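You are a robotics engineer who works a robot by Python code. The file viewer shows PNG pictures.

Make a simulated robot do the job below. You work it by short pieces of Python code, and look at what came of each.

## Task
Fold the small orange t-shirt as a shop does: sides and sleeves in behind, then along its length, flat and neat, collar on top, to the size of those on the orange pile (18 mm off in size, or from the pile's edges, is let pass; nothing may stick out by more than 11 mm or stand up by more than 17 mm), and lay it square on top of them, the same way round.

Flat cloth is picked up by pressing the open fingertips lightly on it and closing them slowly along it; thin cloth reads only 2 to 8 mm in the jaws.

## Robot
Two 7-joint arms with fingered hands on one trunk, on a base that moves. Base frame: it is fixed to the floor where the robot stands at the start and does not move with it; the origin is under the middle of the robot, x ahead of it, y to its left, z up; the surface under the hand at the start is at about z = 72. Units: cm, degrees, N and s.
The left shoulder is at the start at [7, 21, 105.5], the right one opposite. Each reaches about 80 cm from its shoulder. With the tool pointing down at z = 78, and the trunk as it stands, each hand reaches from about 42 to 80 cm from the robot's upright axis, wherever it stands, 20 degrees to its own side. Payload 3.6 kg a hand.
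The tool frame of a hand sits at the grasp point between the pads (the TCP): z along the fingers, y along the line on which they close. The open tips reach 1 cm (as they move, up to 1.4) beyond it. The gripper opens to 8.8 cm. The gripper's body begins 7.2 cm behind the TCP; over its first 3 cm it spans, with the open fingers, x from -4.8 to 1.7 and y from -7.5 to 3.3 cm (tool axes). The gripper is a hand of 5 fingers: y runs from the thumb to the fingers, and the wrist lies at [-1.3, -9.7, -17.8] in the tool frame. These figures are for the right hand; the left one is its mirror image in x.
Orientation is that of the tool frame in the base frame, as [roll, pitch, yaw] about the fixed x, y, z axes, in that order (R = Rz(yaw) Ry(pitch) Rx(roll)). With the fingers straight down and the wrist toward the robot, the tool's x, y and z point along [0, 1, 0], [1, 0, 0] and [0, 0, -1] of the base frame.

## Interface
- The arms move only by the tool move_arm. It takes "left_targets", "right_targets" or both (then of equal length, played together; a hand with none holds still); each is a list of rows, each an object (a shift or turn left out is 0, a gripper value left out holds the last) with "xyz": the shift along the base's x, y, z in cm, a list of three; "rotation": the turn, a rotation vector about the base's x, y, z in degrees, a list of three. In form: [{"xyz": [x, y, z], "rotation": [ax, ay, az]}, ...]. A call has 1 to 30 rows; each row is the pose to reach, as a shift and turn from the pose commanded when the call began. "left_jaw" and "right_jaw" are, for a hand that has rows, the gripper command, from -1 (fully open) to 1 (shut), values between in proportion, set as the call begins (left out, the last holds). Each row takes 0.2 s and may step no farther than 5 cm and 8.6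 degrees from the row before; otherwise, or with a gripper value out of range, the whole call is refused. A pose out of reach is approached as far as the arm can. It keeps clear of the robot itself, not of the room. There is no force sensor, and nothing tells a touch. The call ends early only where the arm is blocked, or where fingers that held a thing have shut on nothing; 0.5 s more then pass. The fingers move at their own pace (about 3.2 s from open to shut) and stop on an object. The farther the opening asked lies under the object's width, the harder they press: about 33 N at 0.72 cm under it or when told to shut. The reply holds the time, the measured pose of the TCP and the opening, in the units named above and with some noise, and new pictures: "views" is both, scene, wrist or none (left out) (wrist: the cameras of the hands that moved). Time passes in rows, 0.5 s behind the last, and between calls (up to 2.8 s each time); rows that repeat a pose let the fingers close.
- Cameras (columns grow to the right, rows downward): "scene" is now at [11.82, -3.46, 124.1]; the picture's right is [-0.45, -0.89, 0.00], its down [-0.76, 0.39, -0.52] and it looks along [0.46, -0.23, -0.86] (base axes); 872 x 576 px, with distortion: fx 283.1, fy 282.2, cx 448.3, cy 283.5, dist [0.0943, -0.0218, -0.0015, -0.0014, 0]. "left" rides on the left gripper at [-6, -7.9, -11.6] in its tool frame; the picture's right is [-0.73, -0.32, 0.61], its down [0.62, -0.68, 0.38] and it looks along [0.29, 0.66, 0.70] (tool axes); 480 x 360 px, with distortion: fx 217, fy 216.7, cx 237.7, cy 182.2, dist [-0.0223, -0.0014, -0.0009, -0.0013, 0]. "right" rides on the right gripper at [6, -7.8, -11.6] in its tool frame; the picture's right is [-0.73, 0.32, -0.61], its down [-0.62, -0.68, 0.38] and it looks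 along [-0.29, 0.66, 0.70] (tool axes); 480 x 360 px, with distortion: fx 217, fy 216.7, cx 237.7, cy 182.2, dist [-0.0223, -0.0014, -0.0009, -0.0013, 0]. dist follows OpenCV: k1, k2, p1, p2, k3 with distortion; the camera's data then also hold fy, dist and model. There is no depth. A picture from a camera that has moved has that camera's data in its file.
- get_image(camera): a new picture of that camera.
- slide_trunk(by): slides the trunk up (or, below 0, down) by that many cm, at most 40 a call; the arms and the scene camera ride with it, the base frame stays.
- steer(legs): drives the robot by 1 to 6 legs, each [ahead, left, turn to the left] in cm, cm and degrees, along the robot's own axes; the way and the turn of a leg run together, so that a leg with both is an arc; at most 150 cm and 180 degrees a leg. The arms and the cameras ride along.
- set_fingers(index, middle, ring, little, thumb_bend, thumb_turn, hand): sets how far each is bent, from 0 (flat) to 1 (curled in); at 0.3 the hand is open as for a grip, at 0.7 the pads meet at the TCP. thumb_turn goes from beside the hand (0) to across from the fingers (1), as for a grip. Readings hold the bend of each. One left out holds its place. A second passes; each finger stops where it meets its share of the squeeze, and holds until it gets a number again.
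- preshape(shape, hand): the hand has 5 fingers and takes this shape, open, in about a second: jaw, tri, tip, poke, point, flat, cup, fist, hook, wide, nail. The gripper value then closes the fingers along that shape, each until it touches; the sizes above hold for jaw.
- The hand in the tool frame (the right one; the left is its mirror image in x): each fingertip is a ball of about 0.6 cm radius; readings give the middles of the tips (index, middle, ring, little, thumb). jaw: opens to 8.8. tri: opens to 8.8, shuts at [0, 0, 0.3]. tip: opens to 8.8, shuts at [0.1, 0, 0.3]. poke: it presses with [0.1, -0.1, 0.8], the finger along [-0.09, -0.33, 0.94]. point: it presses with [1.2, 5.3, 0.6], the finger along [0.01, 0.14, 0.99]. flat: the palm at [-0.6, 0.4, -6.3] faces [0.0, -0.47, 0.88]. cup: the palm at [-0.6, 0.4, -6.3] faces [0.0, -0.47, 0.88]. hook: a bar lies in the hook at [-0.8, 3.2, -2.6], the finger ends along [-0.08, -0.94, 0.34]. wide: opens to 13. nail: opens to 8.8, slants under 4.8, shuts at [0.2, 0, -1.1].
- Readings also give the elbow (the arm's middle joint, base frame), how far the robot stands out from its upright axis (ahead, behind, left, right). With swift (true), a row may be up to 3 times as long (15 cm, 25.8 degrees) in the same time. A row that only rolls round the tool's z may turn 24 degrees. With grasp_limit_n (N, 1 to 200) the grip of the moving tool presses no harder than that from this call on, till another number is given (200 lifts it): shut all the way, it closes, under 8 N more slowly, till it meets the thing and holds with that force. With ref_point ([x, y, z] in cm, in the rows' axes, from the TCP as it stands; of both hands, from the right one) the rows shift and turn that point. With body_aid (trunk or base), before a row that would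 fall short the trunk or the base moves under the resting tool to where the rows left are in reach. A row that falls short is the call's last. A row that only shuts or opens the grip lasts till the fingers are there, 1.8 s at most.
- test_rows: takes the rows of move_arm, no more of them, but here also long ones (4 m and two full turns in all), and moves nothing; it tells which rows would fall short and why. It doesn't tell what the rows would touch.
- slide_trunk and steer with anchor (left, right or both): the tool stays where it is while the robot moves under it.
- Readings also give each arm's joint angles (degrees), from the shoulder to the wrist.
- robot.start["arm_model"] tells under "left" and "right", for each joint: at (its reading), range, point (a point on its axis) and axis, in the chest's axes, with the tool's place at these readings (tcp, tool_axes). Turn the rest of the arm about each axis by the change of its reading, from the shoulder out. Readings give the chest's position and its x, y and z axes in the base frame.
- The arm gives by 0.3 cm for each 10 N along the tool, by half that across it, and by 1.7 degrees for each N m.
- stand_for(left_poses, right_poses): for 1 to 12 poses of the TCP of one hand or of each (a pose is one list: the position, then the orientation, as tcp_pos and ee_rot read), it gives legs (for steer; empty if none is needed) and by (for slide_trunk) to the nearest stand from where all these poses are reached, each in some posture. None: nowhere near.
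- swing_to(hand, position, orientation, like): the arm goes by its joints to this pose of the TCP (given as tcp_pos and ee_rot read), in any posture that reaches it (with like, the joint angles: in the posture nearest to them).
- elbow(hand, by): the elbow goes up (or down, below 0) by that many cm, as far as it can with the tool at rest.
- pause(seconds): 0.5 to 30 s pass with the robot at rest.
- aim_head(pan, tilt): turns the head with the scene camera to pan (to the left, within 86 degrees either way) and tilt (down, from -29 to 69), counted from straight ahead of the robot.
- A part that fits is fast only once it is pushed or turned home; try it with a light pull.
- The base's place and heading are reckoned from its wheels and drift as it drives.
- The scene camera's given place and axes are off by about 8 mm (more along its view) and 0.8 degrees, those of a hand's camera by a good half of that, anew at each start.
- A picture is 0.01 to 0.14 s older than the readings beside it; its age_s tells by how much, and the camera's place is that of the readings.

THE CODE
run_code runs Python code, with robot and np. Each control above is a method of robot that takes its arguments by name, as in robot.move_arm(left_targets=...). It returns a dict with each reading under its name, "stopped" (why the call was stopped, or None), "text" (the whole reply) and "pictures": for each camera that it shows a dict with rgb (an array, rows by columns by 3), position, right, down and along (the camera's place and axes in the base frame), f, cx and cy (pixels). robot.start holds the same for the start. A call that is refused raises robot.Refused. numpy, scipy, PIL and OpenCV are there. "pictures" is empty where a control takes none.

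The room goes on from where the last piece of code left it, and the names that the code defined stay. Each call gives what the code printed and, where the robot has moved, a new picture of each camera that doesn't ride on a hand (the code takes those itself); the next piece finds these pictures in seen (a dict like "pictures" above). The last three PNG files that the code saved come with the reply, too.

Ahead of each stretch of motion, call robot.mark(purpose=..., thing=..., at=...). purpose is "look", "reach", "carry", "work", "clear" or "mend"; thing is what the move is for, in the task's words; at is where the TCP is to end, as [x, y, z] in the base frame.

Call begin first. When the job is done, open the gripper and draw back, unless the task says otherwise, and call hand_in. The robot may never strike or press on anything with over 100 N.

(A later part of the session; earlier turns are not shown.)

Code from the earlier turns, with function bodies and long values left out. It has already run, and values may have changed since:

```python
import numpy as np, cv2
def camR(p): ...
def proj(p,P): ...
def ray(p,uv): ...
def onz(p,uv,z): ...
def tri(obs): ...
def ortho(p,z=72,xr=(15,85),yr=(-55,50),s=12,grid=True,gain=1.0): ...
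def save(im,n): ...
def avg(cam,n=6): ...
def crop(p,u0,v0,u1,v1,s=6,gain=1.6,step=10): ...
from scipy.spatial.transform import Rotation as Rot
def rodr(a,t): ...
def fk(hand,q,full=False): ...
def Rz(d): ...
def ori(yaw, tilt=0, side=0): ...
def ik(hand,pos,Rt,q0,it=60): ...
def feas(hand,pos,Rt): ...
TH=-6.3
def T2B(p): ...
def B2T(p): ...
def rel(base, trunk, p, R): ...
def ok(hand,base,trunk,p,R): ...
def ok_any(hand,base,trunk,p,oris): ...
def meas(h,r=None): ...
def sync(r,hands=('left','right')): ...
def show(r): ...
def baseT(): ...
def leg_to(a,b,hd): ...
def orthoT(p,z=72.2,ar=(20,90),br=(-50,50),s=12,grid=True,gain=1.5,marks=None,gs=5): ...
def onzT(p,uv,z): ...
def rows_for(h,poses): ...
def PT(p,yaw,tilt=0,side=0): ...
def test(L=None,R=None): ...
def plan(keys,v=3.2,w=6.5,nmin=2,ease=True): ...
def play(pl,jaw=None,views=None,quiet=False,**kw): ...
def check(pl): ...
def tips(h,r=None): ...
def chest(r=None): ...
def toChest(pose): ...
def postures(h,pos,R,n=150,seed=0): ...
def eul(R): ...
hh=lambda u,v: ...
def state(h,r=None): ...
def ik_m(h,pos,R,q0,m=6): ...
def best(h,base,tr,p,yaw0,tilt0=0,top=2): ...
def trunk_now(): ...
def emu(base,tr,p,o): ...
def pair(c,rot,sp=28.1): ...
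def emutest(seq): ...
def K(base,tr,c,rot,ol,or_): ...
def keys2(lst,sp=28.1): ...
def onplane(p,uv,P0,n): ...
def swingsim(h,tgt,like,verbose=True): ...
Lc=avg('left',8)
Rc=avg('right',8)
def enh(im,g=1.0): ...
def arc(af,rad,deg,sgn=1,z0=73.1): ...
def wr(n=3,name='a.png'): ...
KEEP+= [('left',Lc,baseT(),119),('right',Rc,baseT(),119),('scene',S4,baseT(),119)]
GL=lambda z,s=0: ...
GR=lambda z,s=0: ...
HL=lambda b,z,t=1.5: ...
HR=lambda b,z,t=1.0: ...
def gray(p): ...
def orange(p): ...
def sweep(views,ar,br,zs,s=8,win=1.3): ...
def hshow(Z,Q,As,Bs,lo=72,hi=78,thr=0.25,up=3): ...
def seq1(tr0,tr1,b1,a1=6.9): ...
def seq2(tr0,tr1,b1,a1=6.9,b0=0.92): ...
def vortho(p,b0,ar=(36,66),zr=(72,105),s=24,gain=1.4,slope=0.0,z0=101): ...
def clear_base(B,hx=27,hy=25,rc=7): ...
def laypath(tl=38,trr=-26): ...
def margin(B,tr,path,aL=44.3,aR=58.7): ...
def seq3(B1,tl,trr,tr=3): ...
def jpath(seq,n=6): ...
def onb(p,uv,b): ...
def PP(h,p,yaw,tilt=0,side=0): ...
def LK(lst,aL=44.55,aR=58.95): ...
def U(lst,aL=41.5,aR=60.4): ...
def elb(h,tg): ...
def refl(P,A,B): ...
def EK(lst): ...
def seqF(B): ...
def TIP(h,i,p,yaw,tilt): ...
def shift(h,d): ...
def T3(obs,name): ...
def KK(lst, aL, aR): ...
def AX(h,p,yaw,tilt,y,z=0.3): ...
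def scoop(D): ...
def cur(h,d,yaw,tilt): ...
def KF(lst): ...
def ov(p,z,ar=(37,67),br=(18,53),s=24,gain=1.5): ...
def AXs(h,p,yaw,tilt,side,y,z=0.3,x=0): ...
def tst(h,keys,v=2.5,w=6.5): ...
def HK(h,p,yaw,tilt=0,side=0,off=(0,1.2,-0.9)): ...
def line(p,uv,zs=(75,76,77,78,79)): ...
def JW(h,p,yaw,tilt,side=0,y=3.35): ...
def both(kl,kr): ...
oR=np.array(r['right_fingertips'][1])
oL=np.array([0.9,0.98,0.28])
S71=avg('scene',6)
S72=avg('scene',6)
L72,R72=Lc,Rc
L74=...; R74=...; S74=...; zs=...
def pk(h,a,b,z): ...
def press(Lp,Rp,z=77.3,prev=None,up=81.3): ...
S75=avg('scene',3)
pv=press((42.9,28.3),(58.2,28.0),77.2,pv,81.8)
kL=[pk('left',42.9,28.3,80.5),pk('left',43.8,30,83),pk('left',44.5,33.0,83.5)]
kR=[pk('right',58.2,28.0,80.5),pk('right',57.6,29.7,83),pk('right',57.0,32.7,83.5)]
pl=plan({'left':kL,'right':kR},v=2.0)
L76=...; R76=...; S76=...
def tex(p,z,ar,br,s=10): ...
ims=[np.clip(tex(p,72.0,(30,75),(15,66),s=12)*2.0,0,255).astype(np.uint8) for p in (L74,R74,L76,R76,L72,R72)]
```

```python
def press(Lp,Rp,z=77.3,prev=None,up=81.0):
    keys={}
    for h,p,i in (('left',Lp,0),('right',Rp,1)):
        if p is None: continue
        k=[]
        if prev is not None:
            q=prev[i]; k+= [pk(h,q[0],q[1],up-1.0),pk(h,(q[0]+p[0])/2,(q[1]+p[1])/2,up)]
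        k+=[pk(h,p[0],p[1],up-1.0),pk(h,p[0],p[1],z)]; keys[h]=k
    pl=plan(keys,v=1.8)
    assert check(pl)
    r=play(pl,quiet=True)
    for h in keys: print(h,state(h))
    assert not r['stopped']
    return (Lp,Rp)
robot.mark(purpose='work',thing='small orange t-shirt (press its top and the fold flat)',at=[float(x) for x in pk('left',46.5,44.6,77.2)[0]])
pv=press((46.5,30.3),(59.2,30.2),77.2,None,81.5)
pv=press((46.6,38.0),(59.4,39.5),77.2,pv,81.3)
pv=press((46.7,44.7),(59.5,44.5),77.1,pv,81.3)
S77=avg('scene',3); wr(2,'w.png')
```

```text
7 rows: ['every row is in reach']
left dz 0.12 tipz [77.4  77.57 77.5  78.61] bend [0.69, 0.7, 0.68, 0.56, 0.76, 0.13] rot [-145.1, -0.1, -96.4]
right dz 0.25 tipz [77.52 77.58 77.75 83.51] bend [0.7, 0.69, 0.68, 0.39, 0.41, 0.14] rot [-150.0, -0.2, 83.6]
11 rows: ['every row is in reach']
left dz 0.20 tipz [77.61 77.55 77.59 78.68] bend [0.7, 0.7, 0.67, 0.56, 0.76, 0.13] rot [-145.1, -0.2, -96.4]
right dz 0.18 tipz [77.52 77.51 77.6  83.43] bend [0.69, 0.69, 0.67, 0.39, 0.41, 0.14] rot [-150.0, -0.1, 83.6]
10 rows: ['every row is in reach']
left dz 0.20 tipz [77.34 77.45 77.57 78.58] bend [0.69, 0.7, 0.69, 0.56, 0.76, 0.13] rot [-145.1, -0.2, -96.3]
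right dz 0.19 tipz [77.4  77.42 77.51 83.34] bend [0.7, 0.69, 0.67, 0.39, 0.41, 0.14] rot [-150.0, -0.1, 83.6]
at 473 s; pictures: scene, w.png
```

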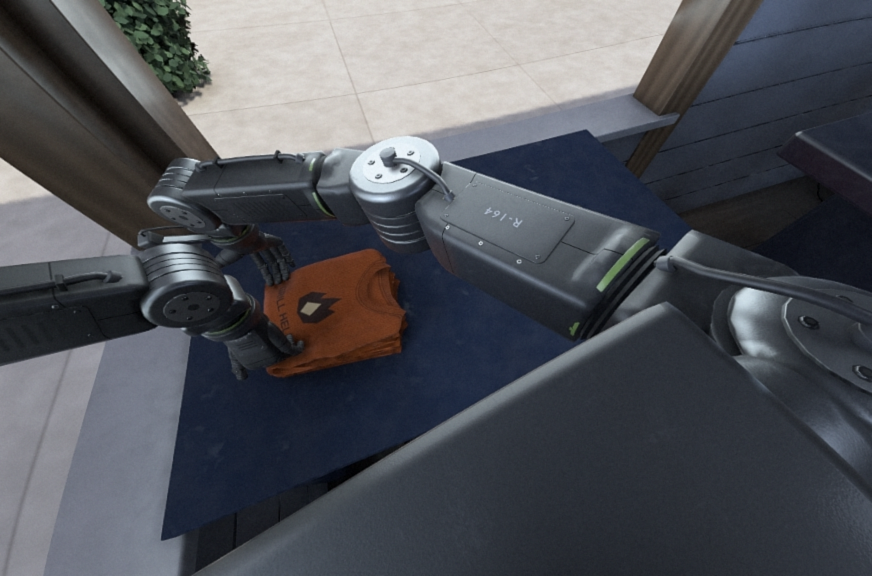

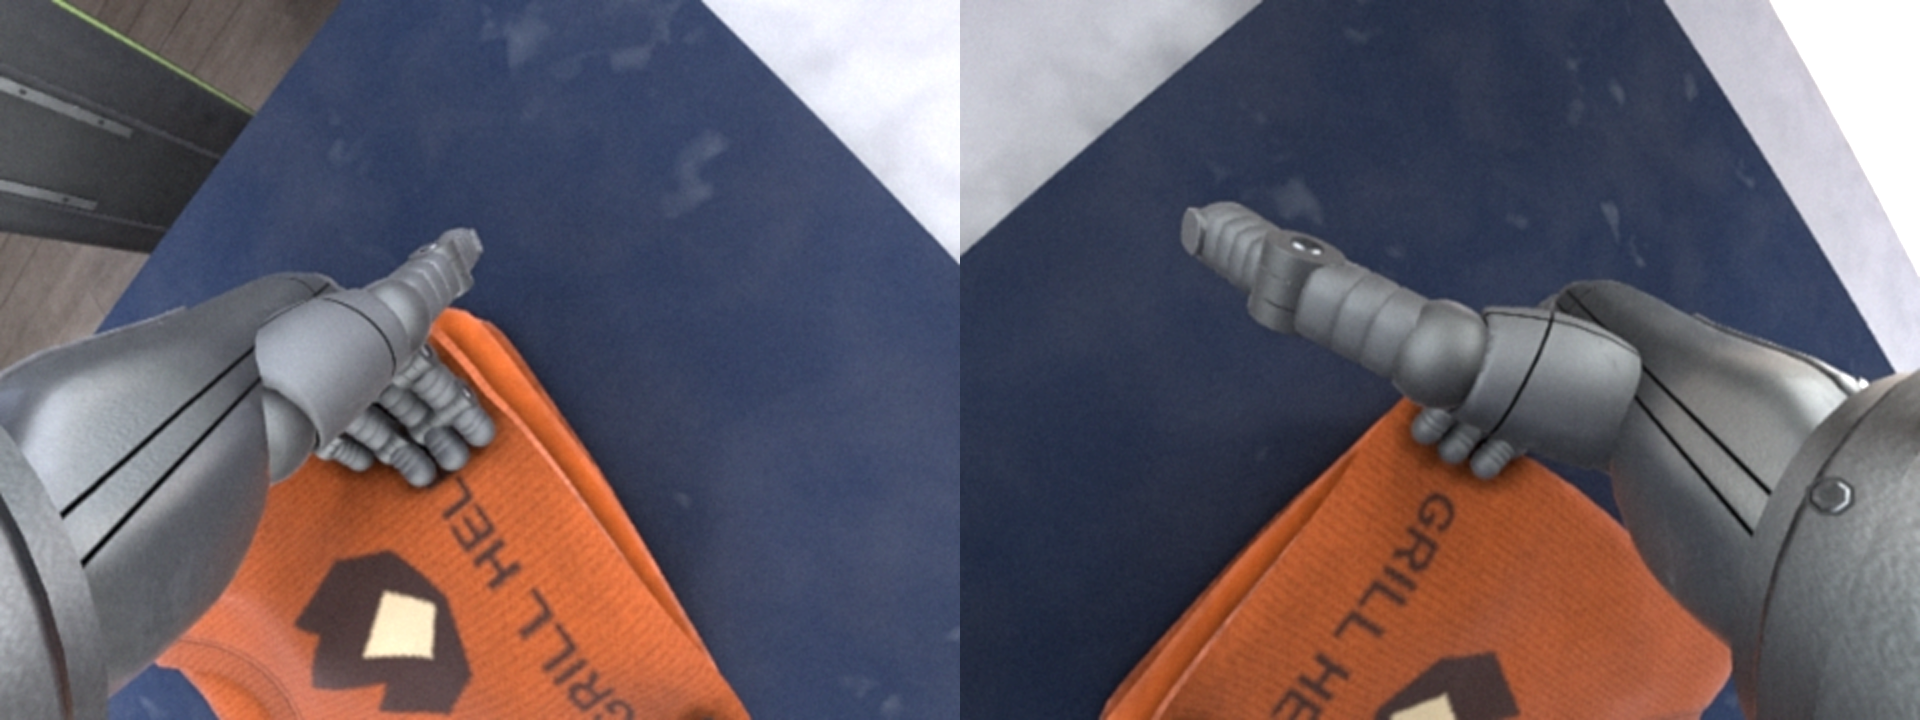

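```python
pv=press((42.5,45.0),(55.2,44.6),77.1,pv,81.0)
pv=press((42.2,40.0),(55.2,39.5),77.2,pv,81.0)
kL=[pk('left',42.2,40,80.5),pk('left',41.0,38.5,83.5),pk('left',39.5,36.0,85)]
kR=[pk('right',55.2,39.5,80.5),pk('right',55.4,38.2,83.5),pk('right',55.6,35.7,85)]
pl=plan({'left':kL,'right':kR},v=2.2)
if check(pl):
    r=play(pl,quiet=True)
    S78=avg('scene',4); wr(4,'w.png'); L78,R78=Lc,Rc
    Z,Q,As,Bs=sweep([L78,R78],(38,65),(22,50),zs); save(hshow(Z,Q,As,Bs,75,82,up=4),'h.png')
    save(np.hstack([orthoT(L78,78,(36,66),(20,52),s=24,gain=1.2),orthoT(R78,78,(36,66),(20,52),s=24,gain=1.2)]),'o.png')
```

```text
8 rows: ['every row is in reach']
left dz 0.17 tipz [77.51 77.42 77.55 78.54] bend [0.7, 0.7, 0.68, 0.55, 0.76, 0.13] rot [-144.9, -0.1, -96.3]
right dz 0.28 tipz [77.45 77.52 77.73 83.38] bend [0.68, 0.69, 0.68, 0.4, 0.41, 0.14] rot [-150.3, 0.2, 83.6]
9 rows: ['every row is in reach']
left dz 0.16 tipz [77.49 77.51 77.65 78.64] bend [0.7, 0.7, 0.68, 0.55, 0.76, 0.13] rot [-145.0, -0.1, -96.3]
right dz 0.28 tipz [77.55 77.62 77.81 83.48] bend [0.69, 0.69, 0.67, 0.4, 0.41, 0.14] rot [-150.2, 0.2, 83.6]
7 rows: ['every row is in reach']
at 480 s; pictures: scene, w.png, h.png, o.png
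```

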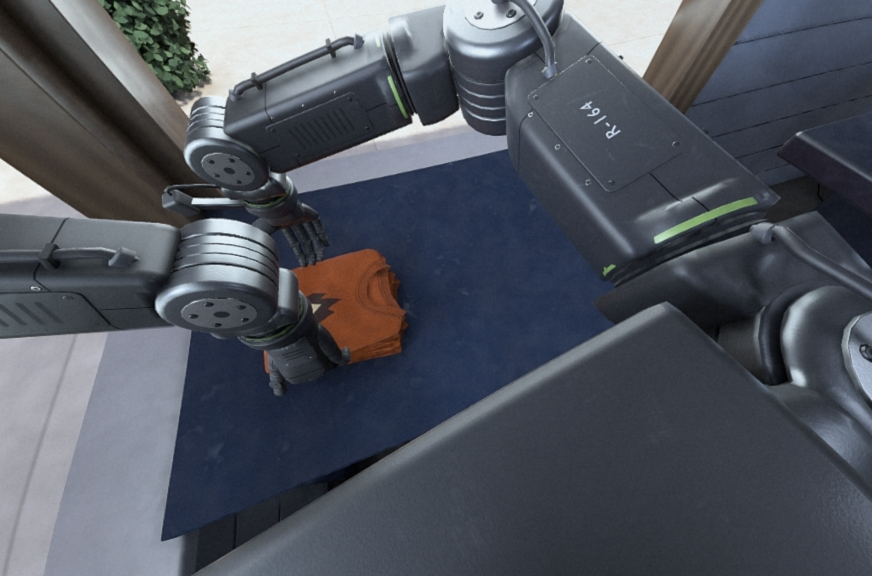

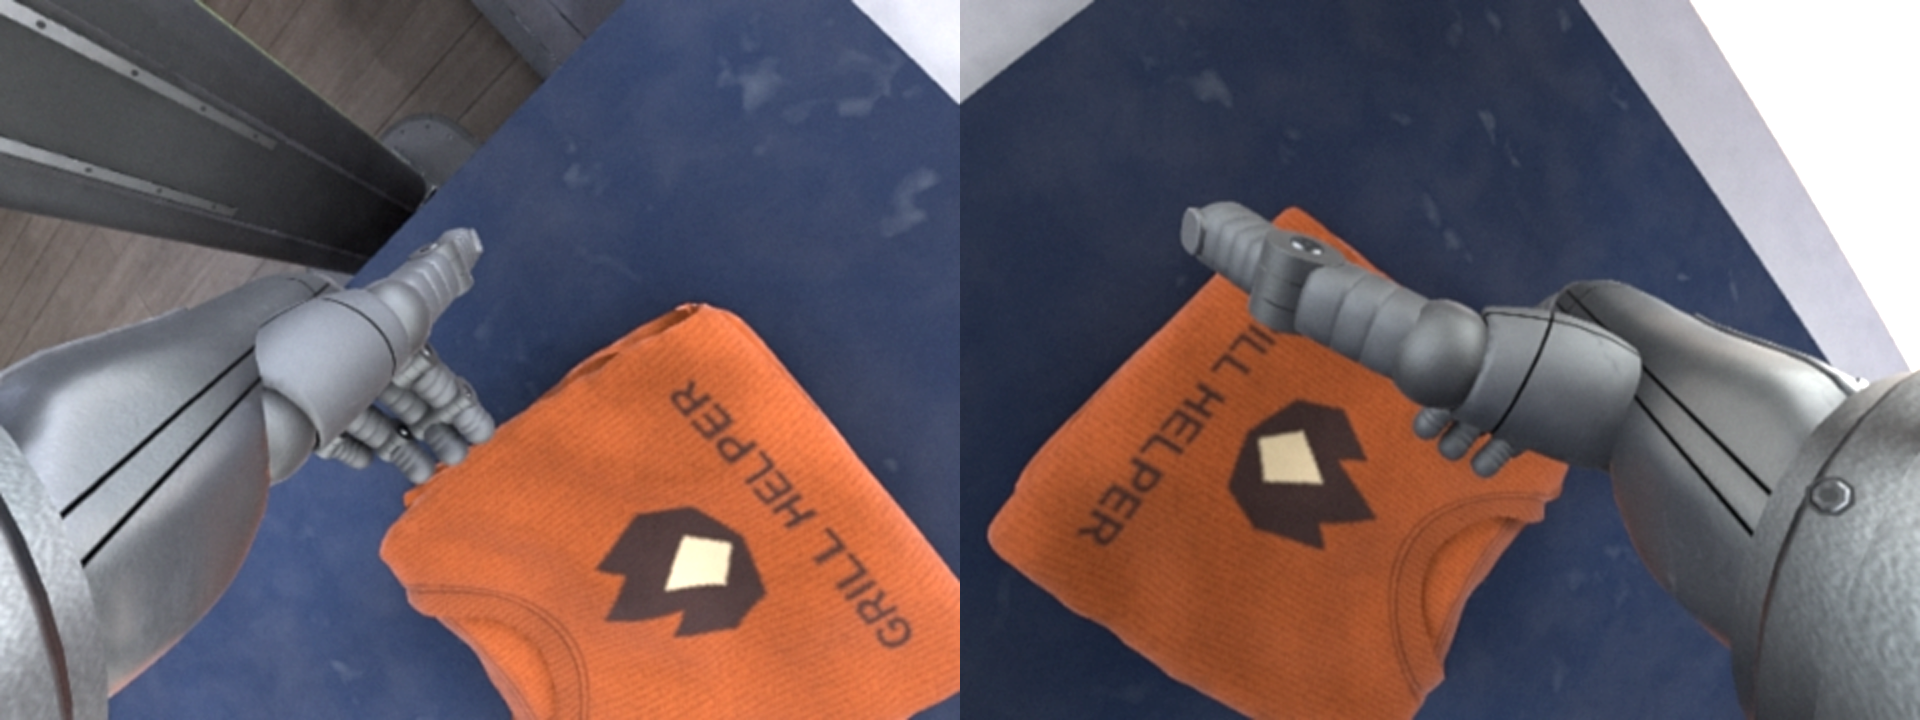

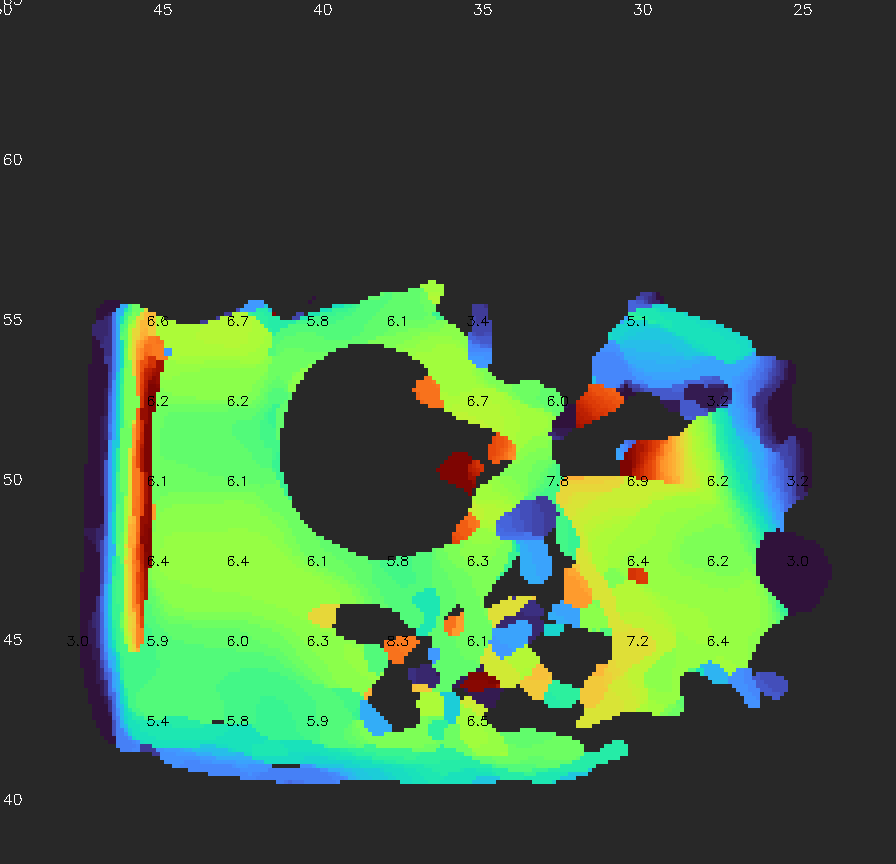

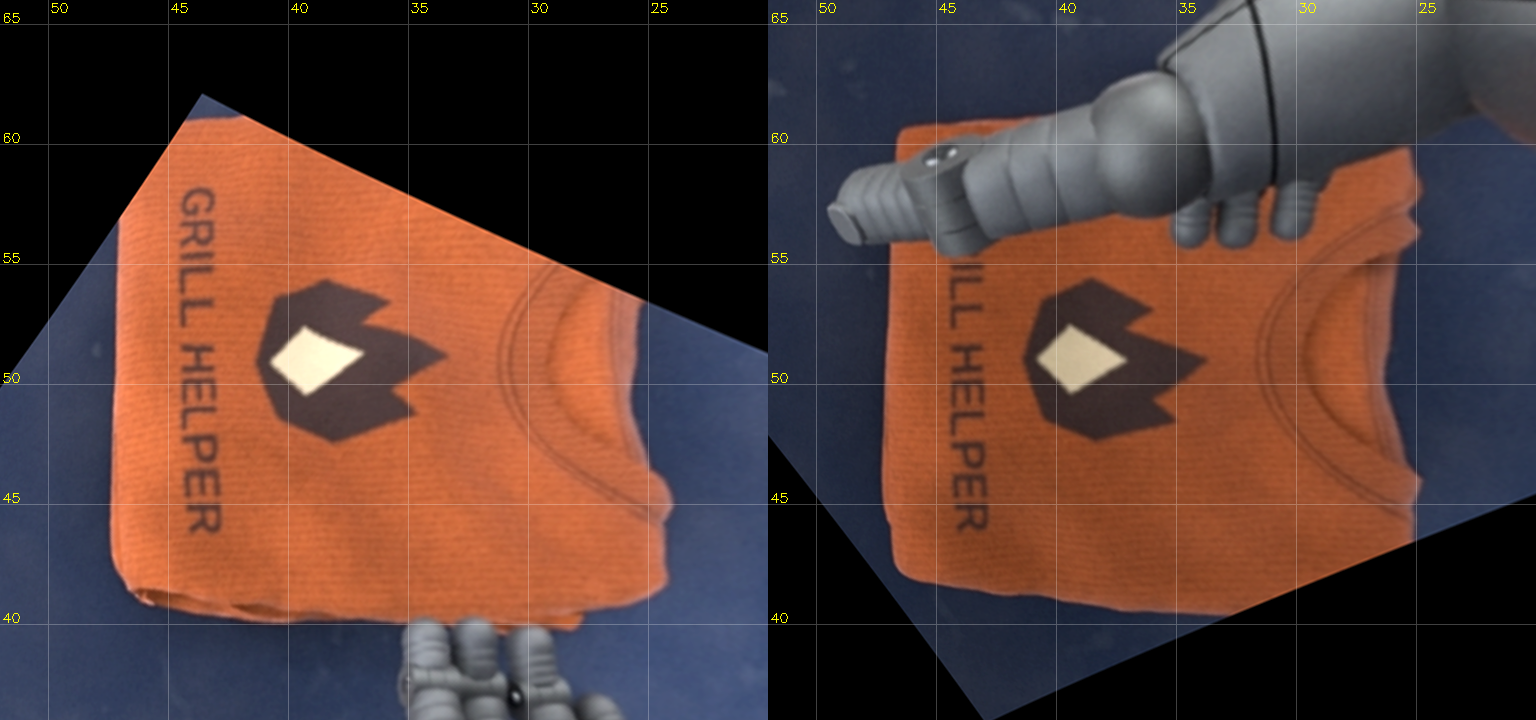

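```python
save(crop(S78,340,240,420,365,s=10,gain=1.7,step=5),'c.png')
bt=[tuple(np.round(k[2],2)) for k in KEEP]
from collections import Counter
print(Counter(bt))
idx=[i for i,k in enumerate(KEEP) if tuple(np.round(k[2],1))==tuple(np.round(KEEP[-1][2],1))]
print(idx[0],idx[-1],len(idx))
for i in idx: print(i,KEEP[i][0],round(KEEP[i][3]),B2T(KEEP[i][1]['position']).round(1),B2T(KEEP[i][1]['along']).round(2))
```

```text
Counter({(7.99, 25.31, 7.7): 76, (6.86, -2.14, -0.1): 34, (6.94, 0.92, 0.5): 33, (-8.6, -8.84, -0.4): 16, (7.45, 22.8, 22.1): 10, (6.7, -6.01, 0.5): 10, (7.99, 25.3, 7.7): 6, (6.93, 0.92, 0.5): 3, (-8.61, -8.84, -0.4): 2, (7.98, 25.31, 7.7): 2})
108 191 84
108 left 333 [40.9 27.4 91.6] [ 0.22 -0.73 -0.65]
109 right 333 [54.1  8.7 92.5] [ 0.35  0.61 -0.71]
110 left 333 [40.9 27.4 91.6] [ 0.22 -0.73 -0.65]
111 right 333 [54.1  8.7 92.5] [ 0.35  0.61 -0.71]
112 left 336 [41.2 21.6 85.3] [ 0.22 -0.79 -0.57]
113 right 336 [55.   7.5 87.1] [ 0.34  0.5  -0.8 ]
114 left 339 [41.2 21.6 85.3] [ 0.22 -0.79 -0.58]
115 right 339 [55.1  7.1 87.1] [ 0.34  0.5  -0.8 ]
116 left 341 [41.1 22.7 85.4] [ 0.21 -0.88 -0.43]
117 right 341 [55.7  8.1 90.6] [ 0.33  0.35 -0.88]
118 left 342 [40.7 20.8 85. ] [ 0.21 -0.91 -0.35]
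119 right 342 [56.2  6.1 91.6] [ 0.32  0.28 -0.91]
120 left 344 [41.3 25.5 81. ] [ 0.21 -0.94 -0.28]
121 right 344 [56.5 11.9 88.6] [ 0.31  0.2  -0.93]
122 left 349 [41.  25.3 91.2] [ 0.23 -0.77 -0.6 ]
123 right 349 [55.2  7.7 93.2] [ 0.34  0.55 -0.76]
124 left 352 [40.1  9.3 83.4] [ 0.22 -0.84 -0.5 ]
125 right 352 [54.3 -9.5 85.6] [ 0.35  0.61 -0.72]
126 left 354 [40.1  8.1 83.3] [ 0.22 -0.84 -0.5 ]
127 right 354 [ 54.1 -10.9  85.7] [ 0.35  0.61 -0.71]
128 left 357 [48.6 20.6 89.1] [ 0.24 -0.55 -0.8 ]
129 right 357 [ 47.5 -11.   87.5] [ 0.35  0.63 -0.69]
130 left 358 [48.6 21.3 85.2] [ 0.24 -0.64 -0.73]
131 right 358 [ 47.4 -11.1  85.2] [ 0.35  0.63 -0.69]
132 left 361 [48.7 21.3 85.2] [ 0.24 -0.64 -0.73]
133 right 361 [ 47.3 -12.7  85.4] [ 0.35  0.63 -0.69]
134 left 364 [48.7 21.2 85.2] [ 0.24 -0.64 -0.73]
135 right 364 [ 47.2 -13.8  85.4] [ 0.35  0.63 -0.69]
136 left 366 [40.7 24.2 89.8] [ 0.23 -0.77 -0.6 ]
137 right 366 [55.   5.5 92.4] [ 0.34  0.53 -0.78]
138 left 369 [35.2 14.1 87.9] [ 0.71 -0.35 -0.61]
139 right 369 [53.6  8.3 90. ] [ 0.61  0.16 -0.77]
140 left 372 [33.8 14.2 84. ] [ 0.71 -0.35 -0.61]
141 right 372 [54.8  8.2 86. ] [ 0.61  0.16 -0.77]
142 left 377 [32.4 11.9 80.8] [ 0.89 -0.29 -0.35]
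143 right 377 [56.9 10.3 87.2] [ 0.42 -0.07 -0.91]
144 left 379 [33.4 13.9 84.4] [ 0.81 -0.42 -0.4 ]
145 right 379 [55.9  8.8 90.2] [ 0.45  0.03 -0.89]
146 left 385 [ 36.   26.5 106.4] [ 0.53 -0.68 -0.51]
147 right 385 [ 54.1  15.4 108.9] [ 0.42  0.36 -0.83]
148 left 391 [ 36.7  56.8 112. ] [ 0.41 -0.65 -0.64]
149 right 391 [ 53.3  44.5 111.7] [ 0.4   0.54 -0.74]
150 left 396 [39.4 31.4 92.3] [ 0.12 -0.39 -0.91]
151 right 396 [60.4 16.1 85.3] [-0.17  0.94 -0.31]
152 left 401 [43.9 30.5 92.5] [-0.19 -0.28 -0.94]
153 right 401 [62.9 15.6 85.7] [-0.41  0.81 -0.42]
154 left 403 [47.4 34.5 89.9] [-0.44 -0.56 -0.7 ]
155 right 403 [62.2 17.1 89.1] [-0.29  0.68 -0.67]
156 left 409 [36.8 30.6 93.5] [-0.1  -0.75 -0.65]
157 right 409 [62.1 12.  95.3] [ 0.03  0.69 -0.72]
158 left 413 [49.4 39.5 87.8] [-0.69 -0.29 -0.66]
159 right 413 [62.1 12.  95.3] [ 0.03  0.69 -0.72]
160 left 416 [54.7 39.5 86.3] [-0.69 -0.29 -0.66]
161 right 416 [62.1 12.  95.3] [ 0.03  0.69 -0.72]
162 left 422 [40.3 40.1 93.1] [-0.14 -0.29 -0.95]
163 right 422 [67.2 41.  89.2] [ 0.22 -0.29 -0.93]
164 left 426 [40.3 40.  93.1] [-0.14 -0.29 -0.95]
165 right 426 [62.1 40.6 89.2] [ 0.22 -0.29 -0.93]
166 left 430 [38.7 38.7 91. ] [-0.14 -0.29 -0.95]
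167 right 430 [63.4 38.5 90.9] [ 0.22 -0.29 -0.93]
168 left 433 [41.9 38.7 91.2] [-0.15 -0.29 -0.95]
169 right 433 [60.1 38.5 91.2] [ 0.24 -0.29 -0.93]
170 left 436 [43.1 38.7 91.7] [-0.14 -0.29 -0.95]
171 right 436 [59.3 38.5 91.6] [ 0.22 -0.29 -0.93]
172 left 440 [39.1 40.1 92. ] [-0.14 -0.29 -0.95]
173 right 440 [63.6 38.4 92. ] [ 0.22 -0.29 -0.93]
174 left 447 [38.8 40.1 92.1] [-0.14 -0.29 -0.95]
175 right 447 [63.7 38.5 91.9] [ 0.22 -0.29 -0.93]
176 left 447 [38.8 40.1 92.1] [-0.14 -0.29 -0.95]
177 right 447 [63.7 38.5 91.9] [ 0.22 -0.29 -0.93]
178 left 449 [39.1 49.1 91.6] [-0.14 -0.29 -0.95]
179 right 449 [62.3 47.9 91.4] [ 0.22 -0.29 -0.93]
180 left 452 [43.2 49.8 92.5] [-0.14 -0.29 -0.95]
181 right 452 [57.7 49.1 92.4] [ 0.22 -0.29 -0.93]
182 left 458 [43.1 44.5 97.4] [-0.14 -0.29 -0.95]
183 right 458 [57.6 44.  97.4] [ 0.22 -0.29 -0.93]
184 left 462 [42.7 39.7 92.3] [-0.14 -0.29 -0.95]
185 right 462 [57.4 39.3 92.3] [ 0.22 -0.29 -0.93]
186 left 466 [44.9 40.  98.3] [-0.14 -0.29 -0.95]
187 right 466 [55.5 39.7 98.3] [ 0.22 -0.29 -0.93]
188 left 473 [47.1 51.8 92.1] [-0.14 -0.29 -0.95]
189 right 473 [58.  51.6 92.1] [ 0.22 -0.29 -0.93]
190 left 480 [40.  43.1 99.8] [-0.14 -0.29 -0.95]
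191 right 480 [54.1 42.8 99.7] [ 0.22 -0.29 -0.93]
at 480 s; pictures: c.png
```

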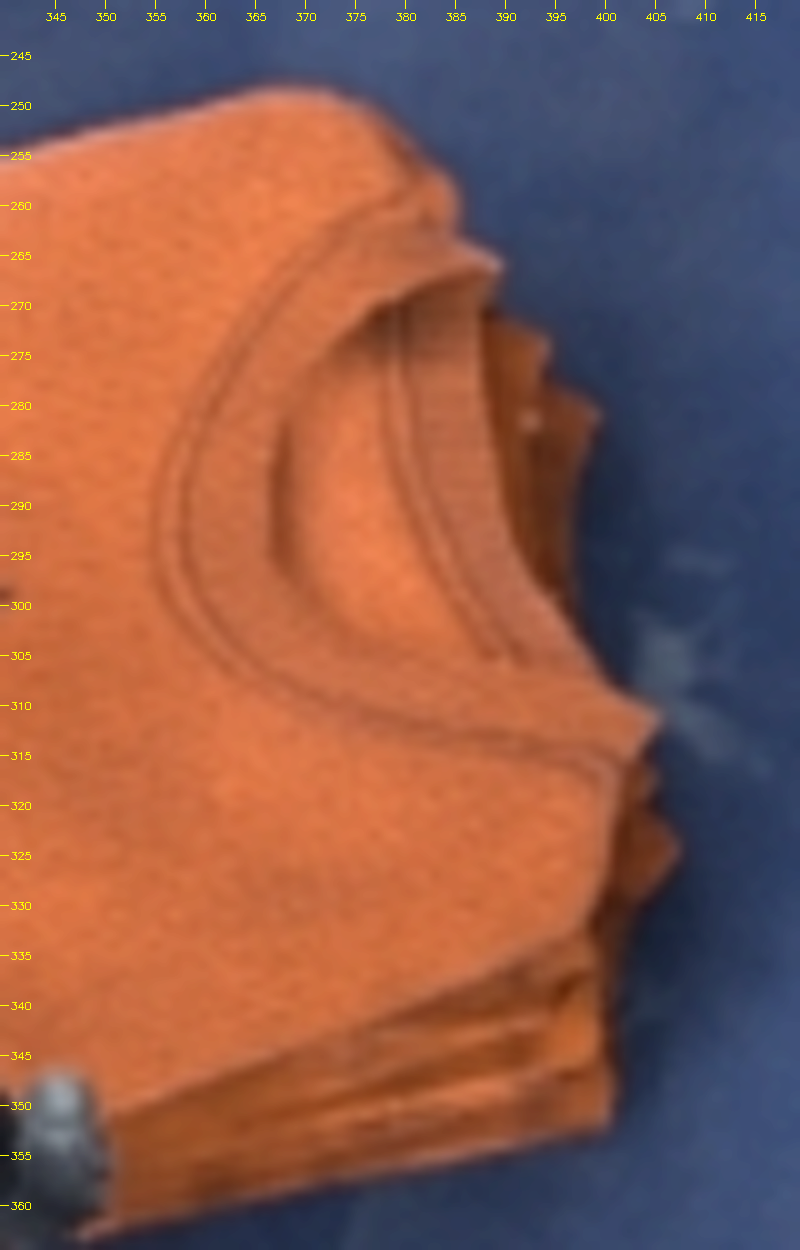

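```python
from scipy.optimize import least_squares
V=[(KEEP[i][0],KEEP[i][1]) for i in idx]+[('scene',p) for p in (S71,S72,S74,S76,S78)]
s_=6; AR=(25,85); BR=(-25,61)
As_=np.arange(AR[1],AR[0],-1/s_);Bs_=np.arange(BR[1],BR[0],-1/s_);A_,B_=np.meshgrid(As_,Bs_,indexing='ij')
P_=np.stack([A_,B_,np.full_like(A_,72.0)],-1)@Rz(TH).T
O=[];M=[];RES=[]
for c,p in V:
    rgb=cv2.GaussianBlur(p['rgb'].astype(np.float32),(0,0),0.8); r_,g_,b_=rgb[...,0],rgb[...,1],rgb[...,2]
    m=((b_>1.15*r_)&(b_>1.05*g_)&(b_>30)).astype(np.uint8); m=cv2.morphologyEx(m,cv2.MORPH_OPEN,np.ones((5,5))); m=cv2.erode(m,np.ones((7,7)),borderValue=0,borderType=cv2.BORDER_CONSTANT)
    uv=proj(p,P_).astype(np.float32)
    g=np.log(cv2.remap(rgb.mean(-1),uv[...,0],uv[...,1],cv2.INTER_LINEAR,borderMode=cv2.BORDER_REPLICATE)+5); mm=cv2.remap(m,uv[...,0],uv[...,1],cv2.INTER_NEAREST).astype(np.float32)
    res=np.maximum(np.linalg.norm(np.gradient(uv,axis=0),axis=-1),0)*s_; res=np.minimum(res,np.linalg.norm(np.gradient(uv,axis=1),axis=-1)*s_)
    mm*=(res>2.5)
    bl=lambda x,sg:cv2.GaussianBlur(x*mm,(0,0),sg)/(cv2.GaussianBlur(mm,(0,0),sg)+1e-6)
    O.append((bl(g,1.0)-bl(g,6))*mm);M.append(mm);RES.append(res*mm)
O=np.array(O);M=np.array(M);RES=np.array(RES)
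W=M*np.minimum(RES,10); mos=(O*W).sum(0)/(W.sum(0)+1e-3)
save(np.clip(128+mos*600,0,255).astype(np.uint8).repeat(3,0).repeat(3,1),'m.png')
```

```text
at 480 s; pictures: m.png
```

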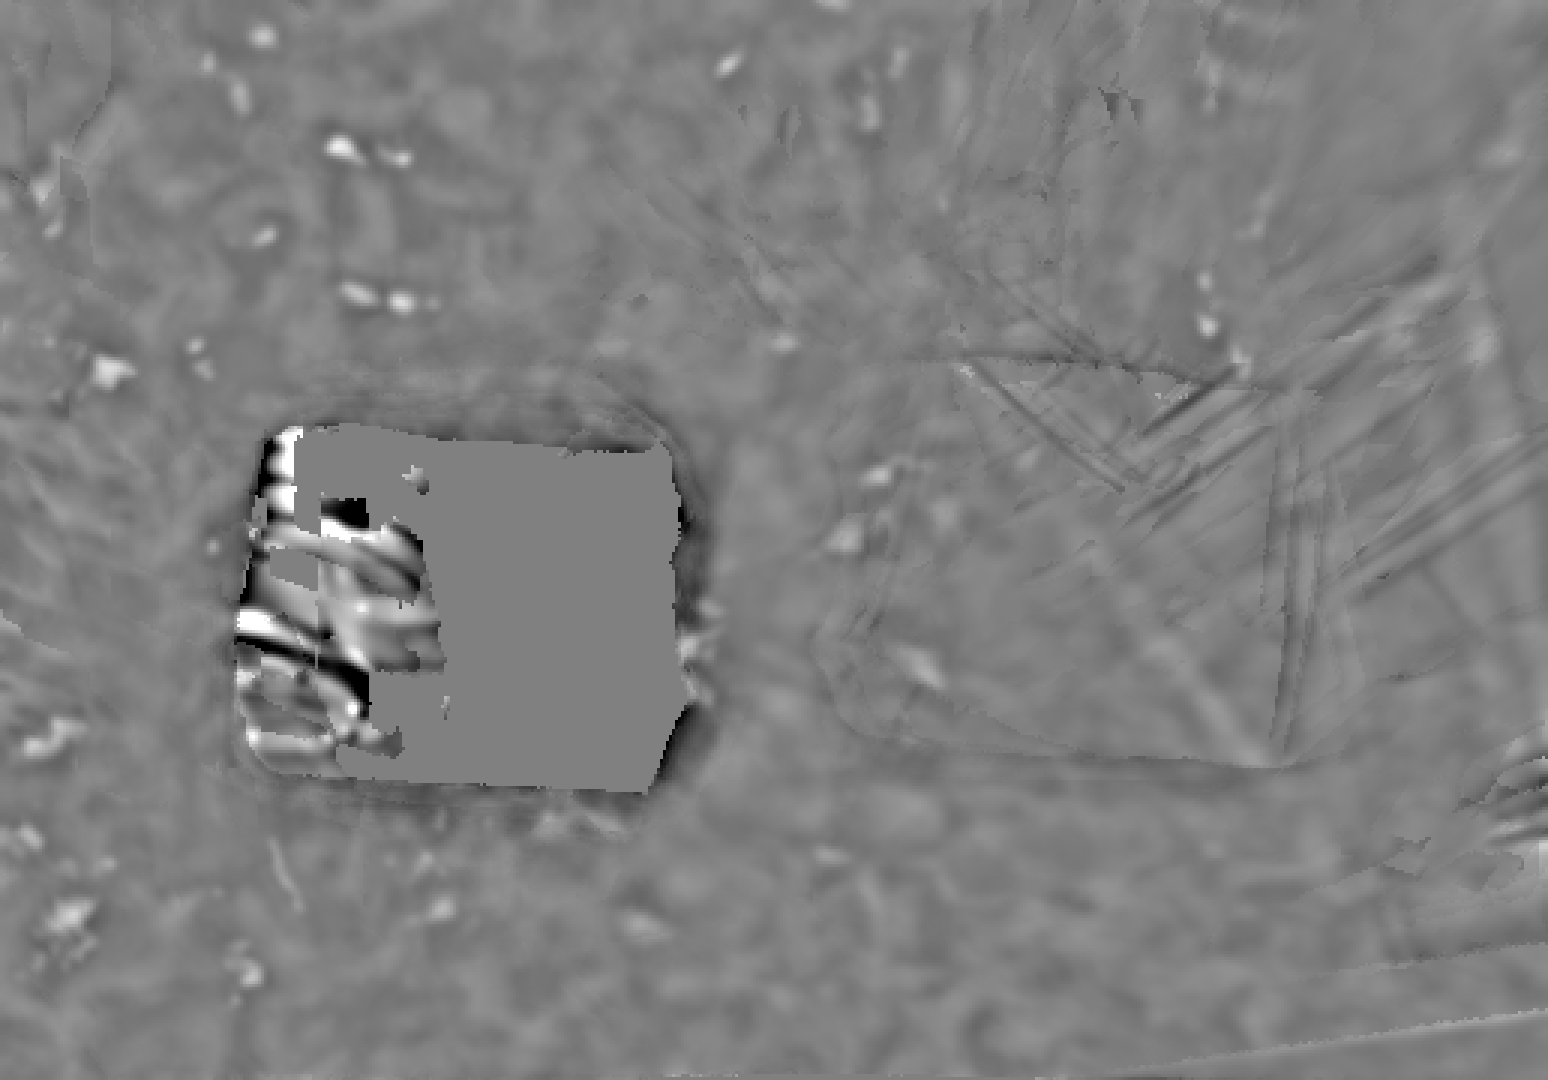

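```python
hw=13; sr=9
obs=[];LM=[]
for i0 in range(hw+sr+1,A_.shape[0]-hw-sr-1,14):
    for j0 in range(hw+sr+1,A_.shape[1]-hw-sr-1,14):
        vis=[k for k in range(len(V)) if M[k,i0-hw-4:i0+hw+5,j0-hw-4:j0+hw+5].min()>0]
        if len(vis)<3: continue
        cand=sorted(vis,key=lambda k:-min(RES[k,i0,j0],9))[:4]; best=None
        for kr in cand:
            T_=O[kr,i0-hw:i0+hw+1,j0-hw:j0+hw+1]
            gy,gx=np.gradient(T_); ev=np.linalg.eigvalsh([[np.mean(gx*gx),np.mean(gx*gy)],[np.mean(gx*gy),np.mean(gy*gy)]])
            if ev[0]<0.3*ev[1] or T_.std()<0.012: continue
            ob=[]
            for k in vis:
                C=cv2.matchTemplate(O[k,i0-hw-sr:i0+hw+sr+1,j0-hw-sr:j0+hw+sr+1],T_,cv2.TM_CCOEFF_NORMED)
                i,j=np.unravel_index(C.argmax(),C.shape)
                if C[i,j]<0.75 or min(i,j)==0 or max(i,j)==2*sr: continue
                di=0.5*(C[i-1,j]-C[i+1,j])/(C[i-1,j]-2*C[i,j]+C[i+1,j]); dj=0.5*(C[i,j-1]-C[i,j+1])/(C[i,j-1]-2*C[i,j]+C[i,j+1])
                a=AR[1]-(i0+i-sr+di)/s_; b=BR[1]-(j0+j-sr+dj)/s_
                ob.append((k,a,b))
            if len(ob)>=3 and (best is None or len(ob)>len(best)): best=ob
        if best:
            for k,a,b in best: obs.append((len(LM),k,a,b))
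            LM.append((As_[i0],Bs_[j0]))
obs=np.array(obs); print(len(LM),len(obs),Counter(V[int(k)][0] for k in obs[:,1]))
CI={'left':0,'right':1,'scene':2}
lk=obs[:,0].astype(int); vk=obs[:,1].astype(int); ci=np.array([CI[V[k][0]] for k in vk])
Rv=np.array([camR(p) for c,p in V]); Pv=np.array([p['position'] for c,p in V])
Xo=np.c_[obs[:,2],obs[:,3],np.full(len(obs),72.0)]@Rz(TH).T
dc=np.einsum('nij,nj->ni',Rv[vk],Xo-Pv[vk]); dist_=np.linalg.norm(dc,axis=1); dc/=dist_[:,None]
def hit(x):
    rot=Rot.from_rotvec(np.radians(x[:18].reshape(3,6)[:,:3])).as_matrix(); tr=x[:18].reshape(3,6)[:,3:]
    d=np.einsum('nji,nj->ni',Rv[vk],np.einsum('nij,nj->ni',rot[ci],dc)); o=Pv[vk]+np.einsum('nji,nj->ni',Rv[vk],tr[ci])
    return (o+d*((72+x[18]-o[:,2])/d[:,2])[:,None])[:,:2]
wt=np.ones(len(obs))
def resid(x):
    H=hit(x); m=np.stack([np.bincount(lk,H[:,i]*wt)/np.bincount(lk,wt) for i in (0,1)],1)
    return H-m[lk]
pri=np.r_[[.5]*3,[.4]*3,[.5]*3,[.4]*3,[.8]*3,[.8]*3,0.15]
x=np.zeros(19); print('rms0',np.sqrt((resid(x)**2).mean()))
for it in range(4):
    sol=least_squares(lambda x:np.r_[(resid(x)*np.sqrt(wt)[:,None]).ravel()/0.25,x/pri],x); x=sol.x
    e=np.linalg.norm(resid(x),axis=1); wt=1/(1+(e/0.15)**2)
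print('median err',np.median(e),[np.median(e[ci==i]).round(3) for i in range(3)]); print(x[:18].reshape(3,6).round(2),x[18].round(2))
print(np.sqrt(np.diag(np.linalg.inv(sol.jac.T@sol.jac))).round(2))
CAL=x.copy()
def cal(p,c):
    y=CAL[:18].reshape(3,6)[CI[c]]; R0=camR(p); Rn=Rot.from_rotvec(np.radians(y[:3])).as_matrix().T@R0
    q=dict(p); q['right'],q['down'],q['along']=Rn; q['position']=p['position']+R0.T@y[3:]; return q
save(np.hstack([orthoT(cal(L78,'left'),78,(36,66),(20,52),s=24,gain=1.2),orthoT(cal(R78,'right'),78,(36,66),(20,52),s=24,gain=1.2)]),'o.png')
Z,Q,As,Bs=sweep([cal(L78,'left'),cal(R78,'right')],(38,65),(22,50),zs); save(hshow(Z,Q,As,Bs,75,82,up=4),'h.png')
```

```text
427 3305 Counter({'scene': 1265, 'right': 1059, 'left': 981})
rms0 0.23747857359420574
median err 0.05111278037435468 [0.054, 0.051, 0.049]
[[-0.05  0.25  0.15  0.29 -0.15  0.16]
 [-0.17 -0.19 -0.53 -0.06 -0.25 -0.55]
 [ 0.44  0.25  0.79 -0.28  0.65  1.11]] 0.02
[0.05 0.05 0.05 0.03 0.04 0.03 0.05 0.05 0.04 0.04 0.03 0.03 0.07 0.09 0.04 0.1  0.08 0.07 0.03]
at 480 s; pictures: o.png, h.png
```

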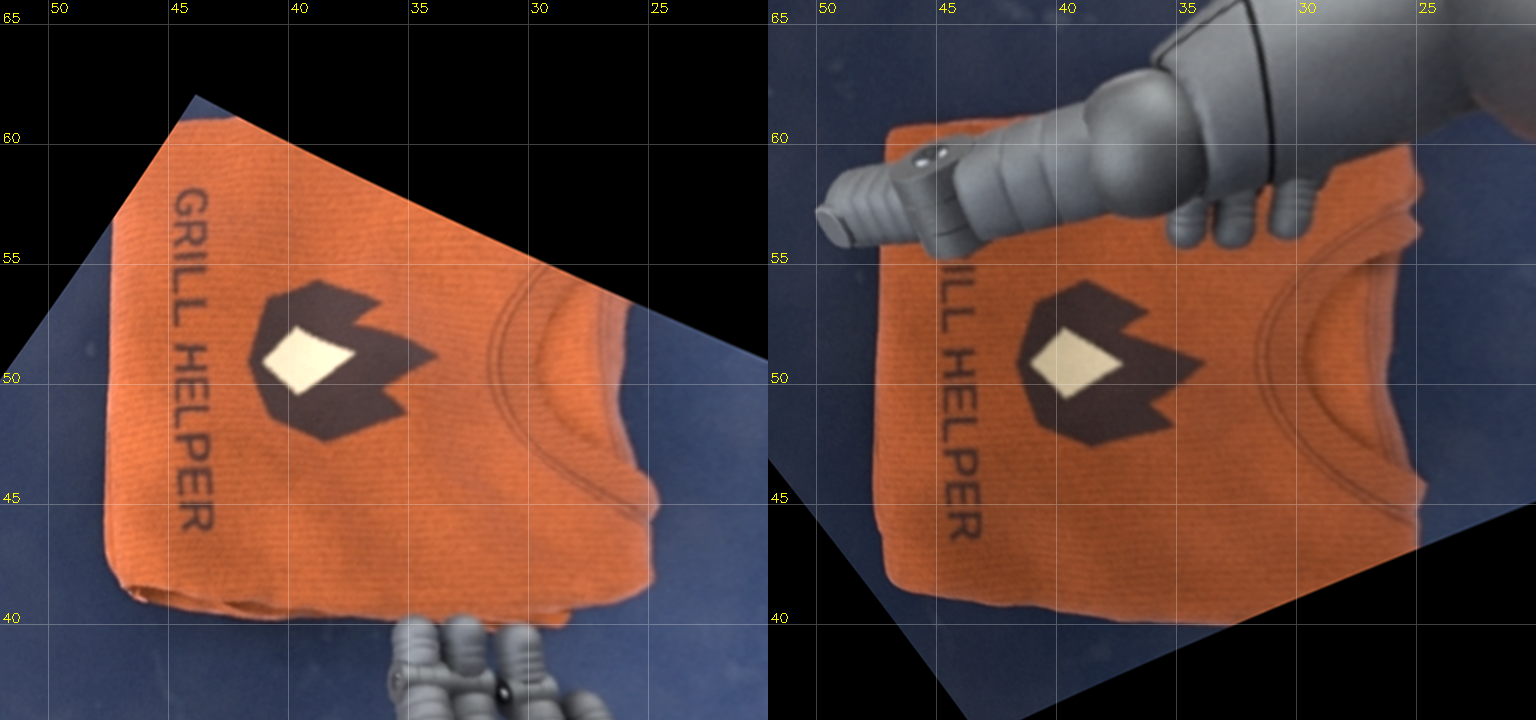

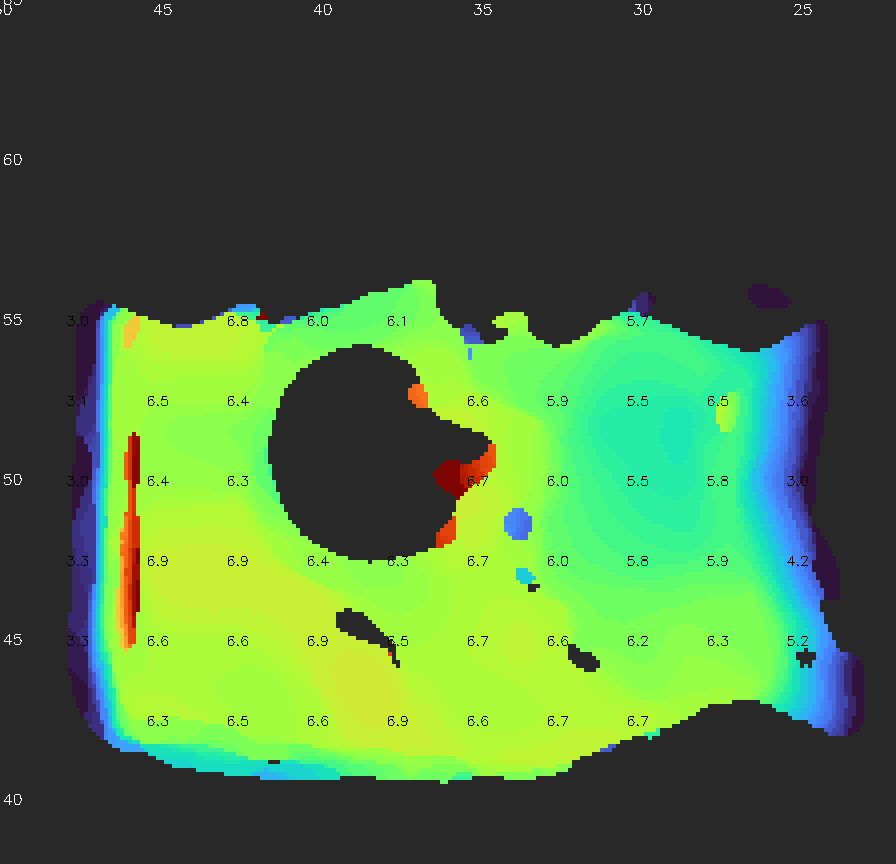

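```python
C=lambda i:cal(KEEP[i][1],KEEP[i][0])
Sc=cal(S78,'scene')
for nm,uv,z in [('my near tip',(405.5,311),77.8),('my far tip',(389.7,266),77.8),('up near tip',(405.3,317),75.6),('up far tip',(394.5,273.5),75.6),('low near tip',(407.5,324.5),73.8),('low far tip',(399.5,281),73.8),('my near sh',(398,332),78),('up near sh',(399.5,340.5),75.3),('low near sh',(400.5,352.5),72.3),('my far sh',(377,250.5),78)]:
    print('%-14s'%nm,onzT(Sc,[uv],z)[0].round(2))
print(B2T(Sc['position']))
ims=[orthoT(C(i),75.3,(36,66),(18,52),s=18,gain=1.2) for i in (178,179,188,189,180,181)]
save(np.vstack([np.hstack(ims[0::2]),np.hstack(ims[1::2])]),'o.png')
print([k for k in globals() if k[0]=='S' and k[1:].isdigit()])
```

```text
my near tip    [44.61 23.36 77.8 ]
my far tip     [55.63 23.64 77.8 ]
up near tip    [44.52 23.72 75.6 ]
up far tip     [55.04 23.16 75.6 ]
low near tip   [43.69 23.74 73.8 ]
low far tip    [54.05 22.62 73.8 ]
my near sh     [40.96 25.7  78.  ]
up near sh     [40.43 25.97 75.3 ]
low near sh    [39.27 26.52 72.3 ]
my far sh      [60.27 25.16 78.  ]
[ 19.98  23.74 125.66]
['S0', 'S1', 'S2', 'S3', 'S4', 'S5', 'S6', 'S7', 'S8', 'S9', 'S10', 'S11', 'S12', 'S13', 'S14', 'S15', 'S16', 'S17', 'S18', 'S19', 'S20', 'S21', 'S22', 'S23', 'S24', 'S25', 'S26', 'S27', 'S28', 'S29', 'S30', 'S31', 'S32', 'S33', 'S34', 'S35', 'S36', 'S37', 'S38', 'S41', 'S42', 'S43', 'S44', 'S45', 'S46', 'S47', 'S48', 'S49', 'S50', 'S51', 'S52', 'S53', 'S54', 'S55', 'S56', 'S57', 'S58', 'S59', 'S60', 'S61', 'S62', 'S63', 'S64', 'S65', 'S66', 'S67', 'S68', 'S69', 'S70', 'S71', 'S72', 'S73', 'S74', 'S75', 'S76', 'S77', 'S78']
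at 480 s; pictures: o.png
```

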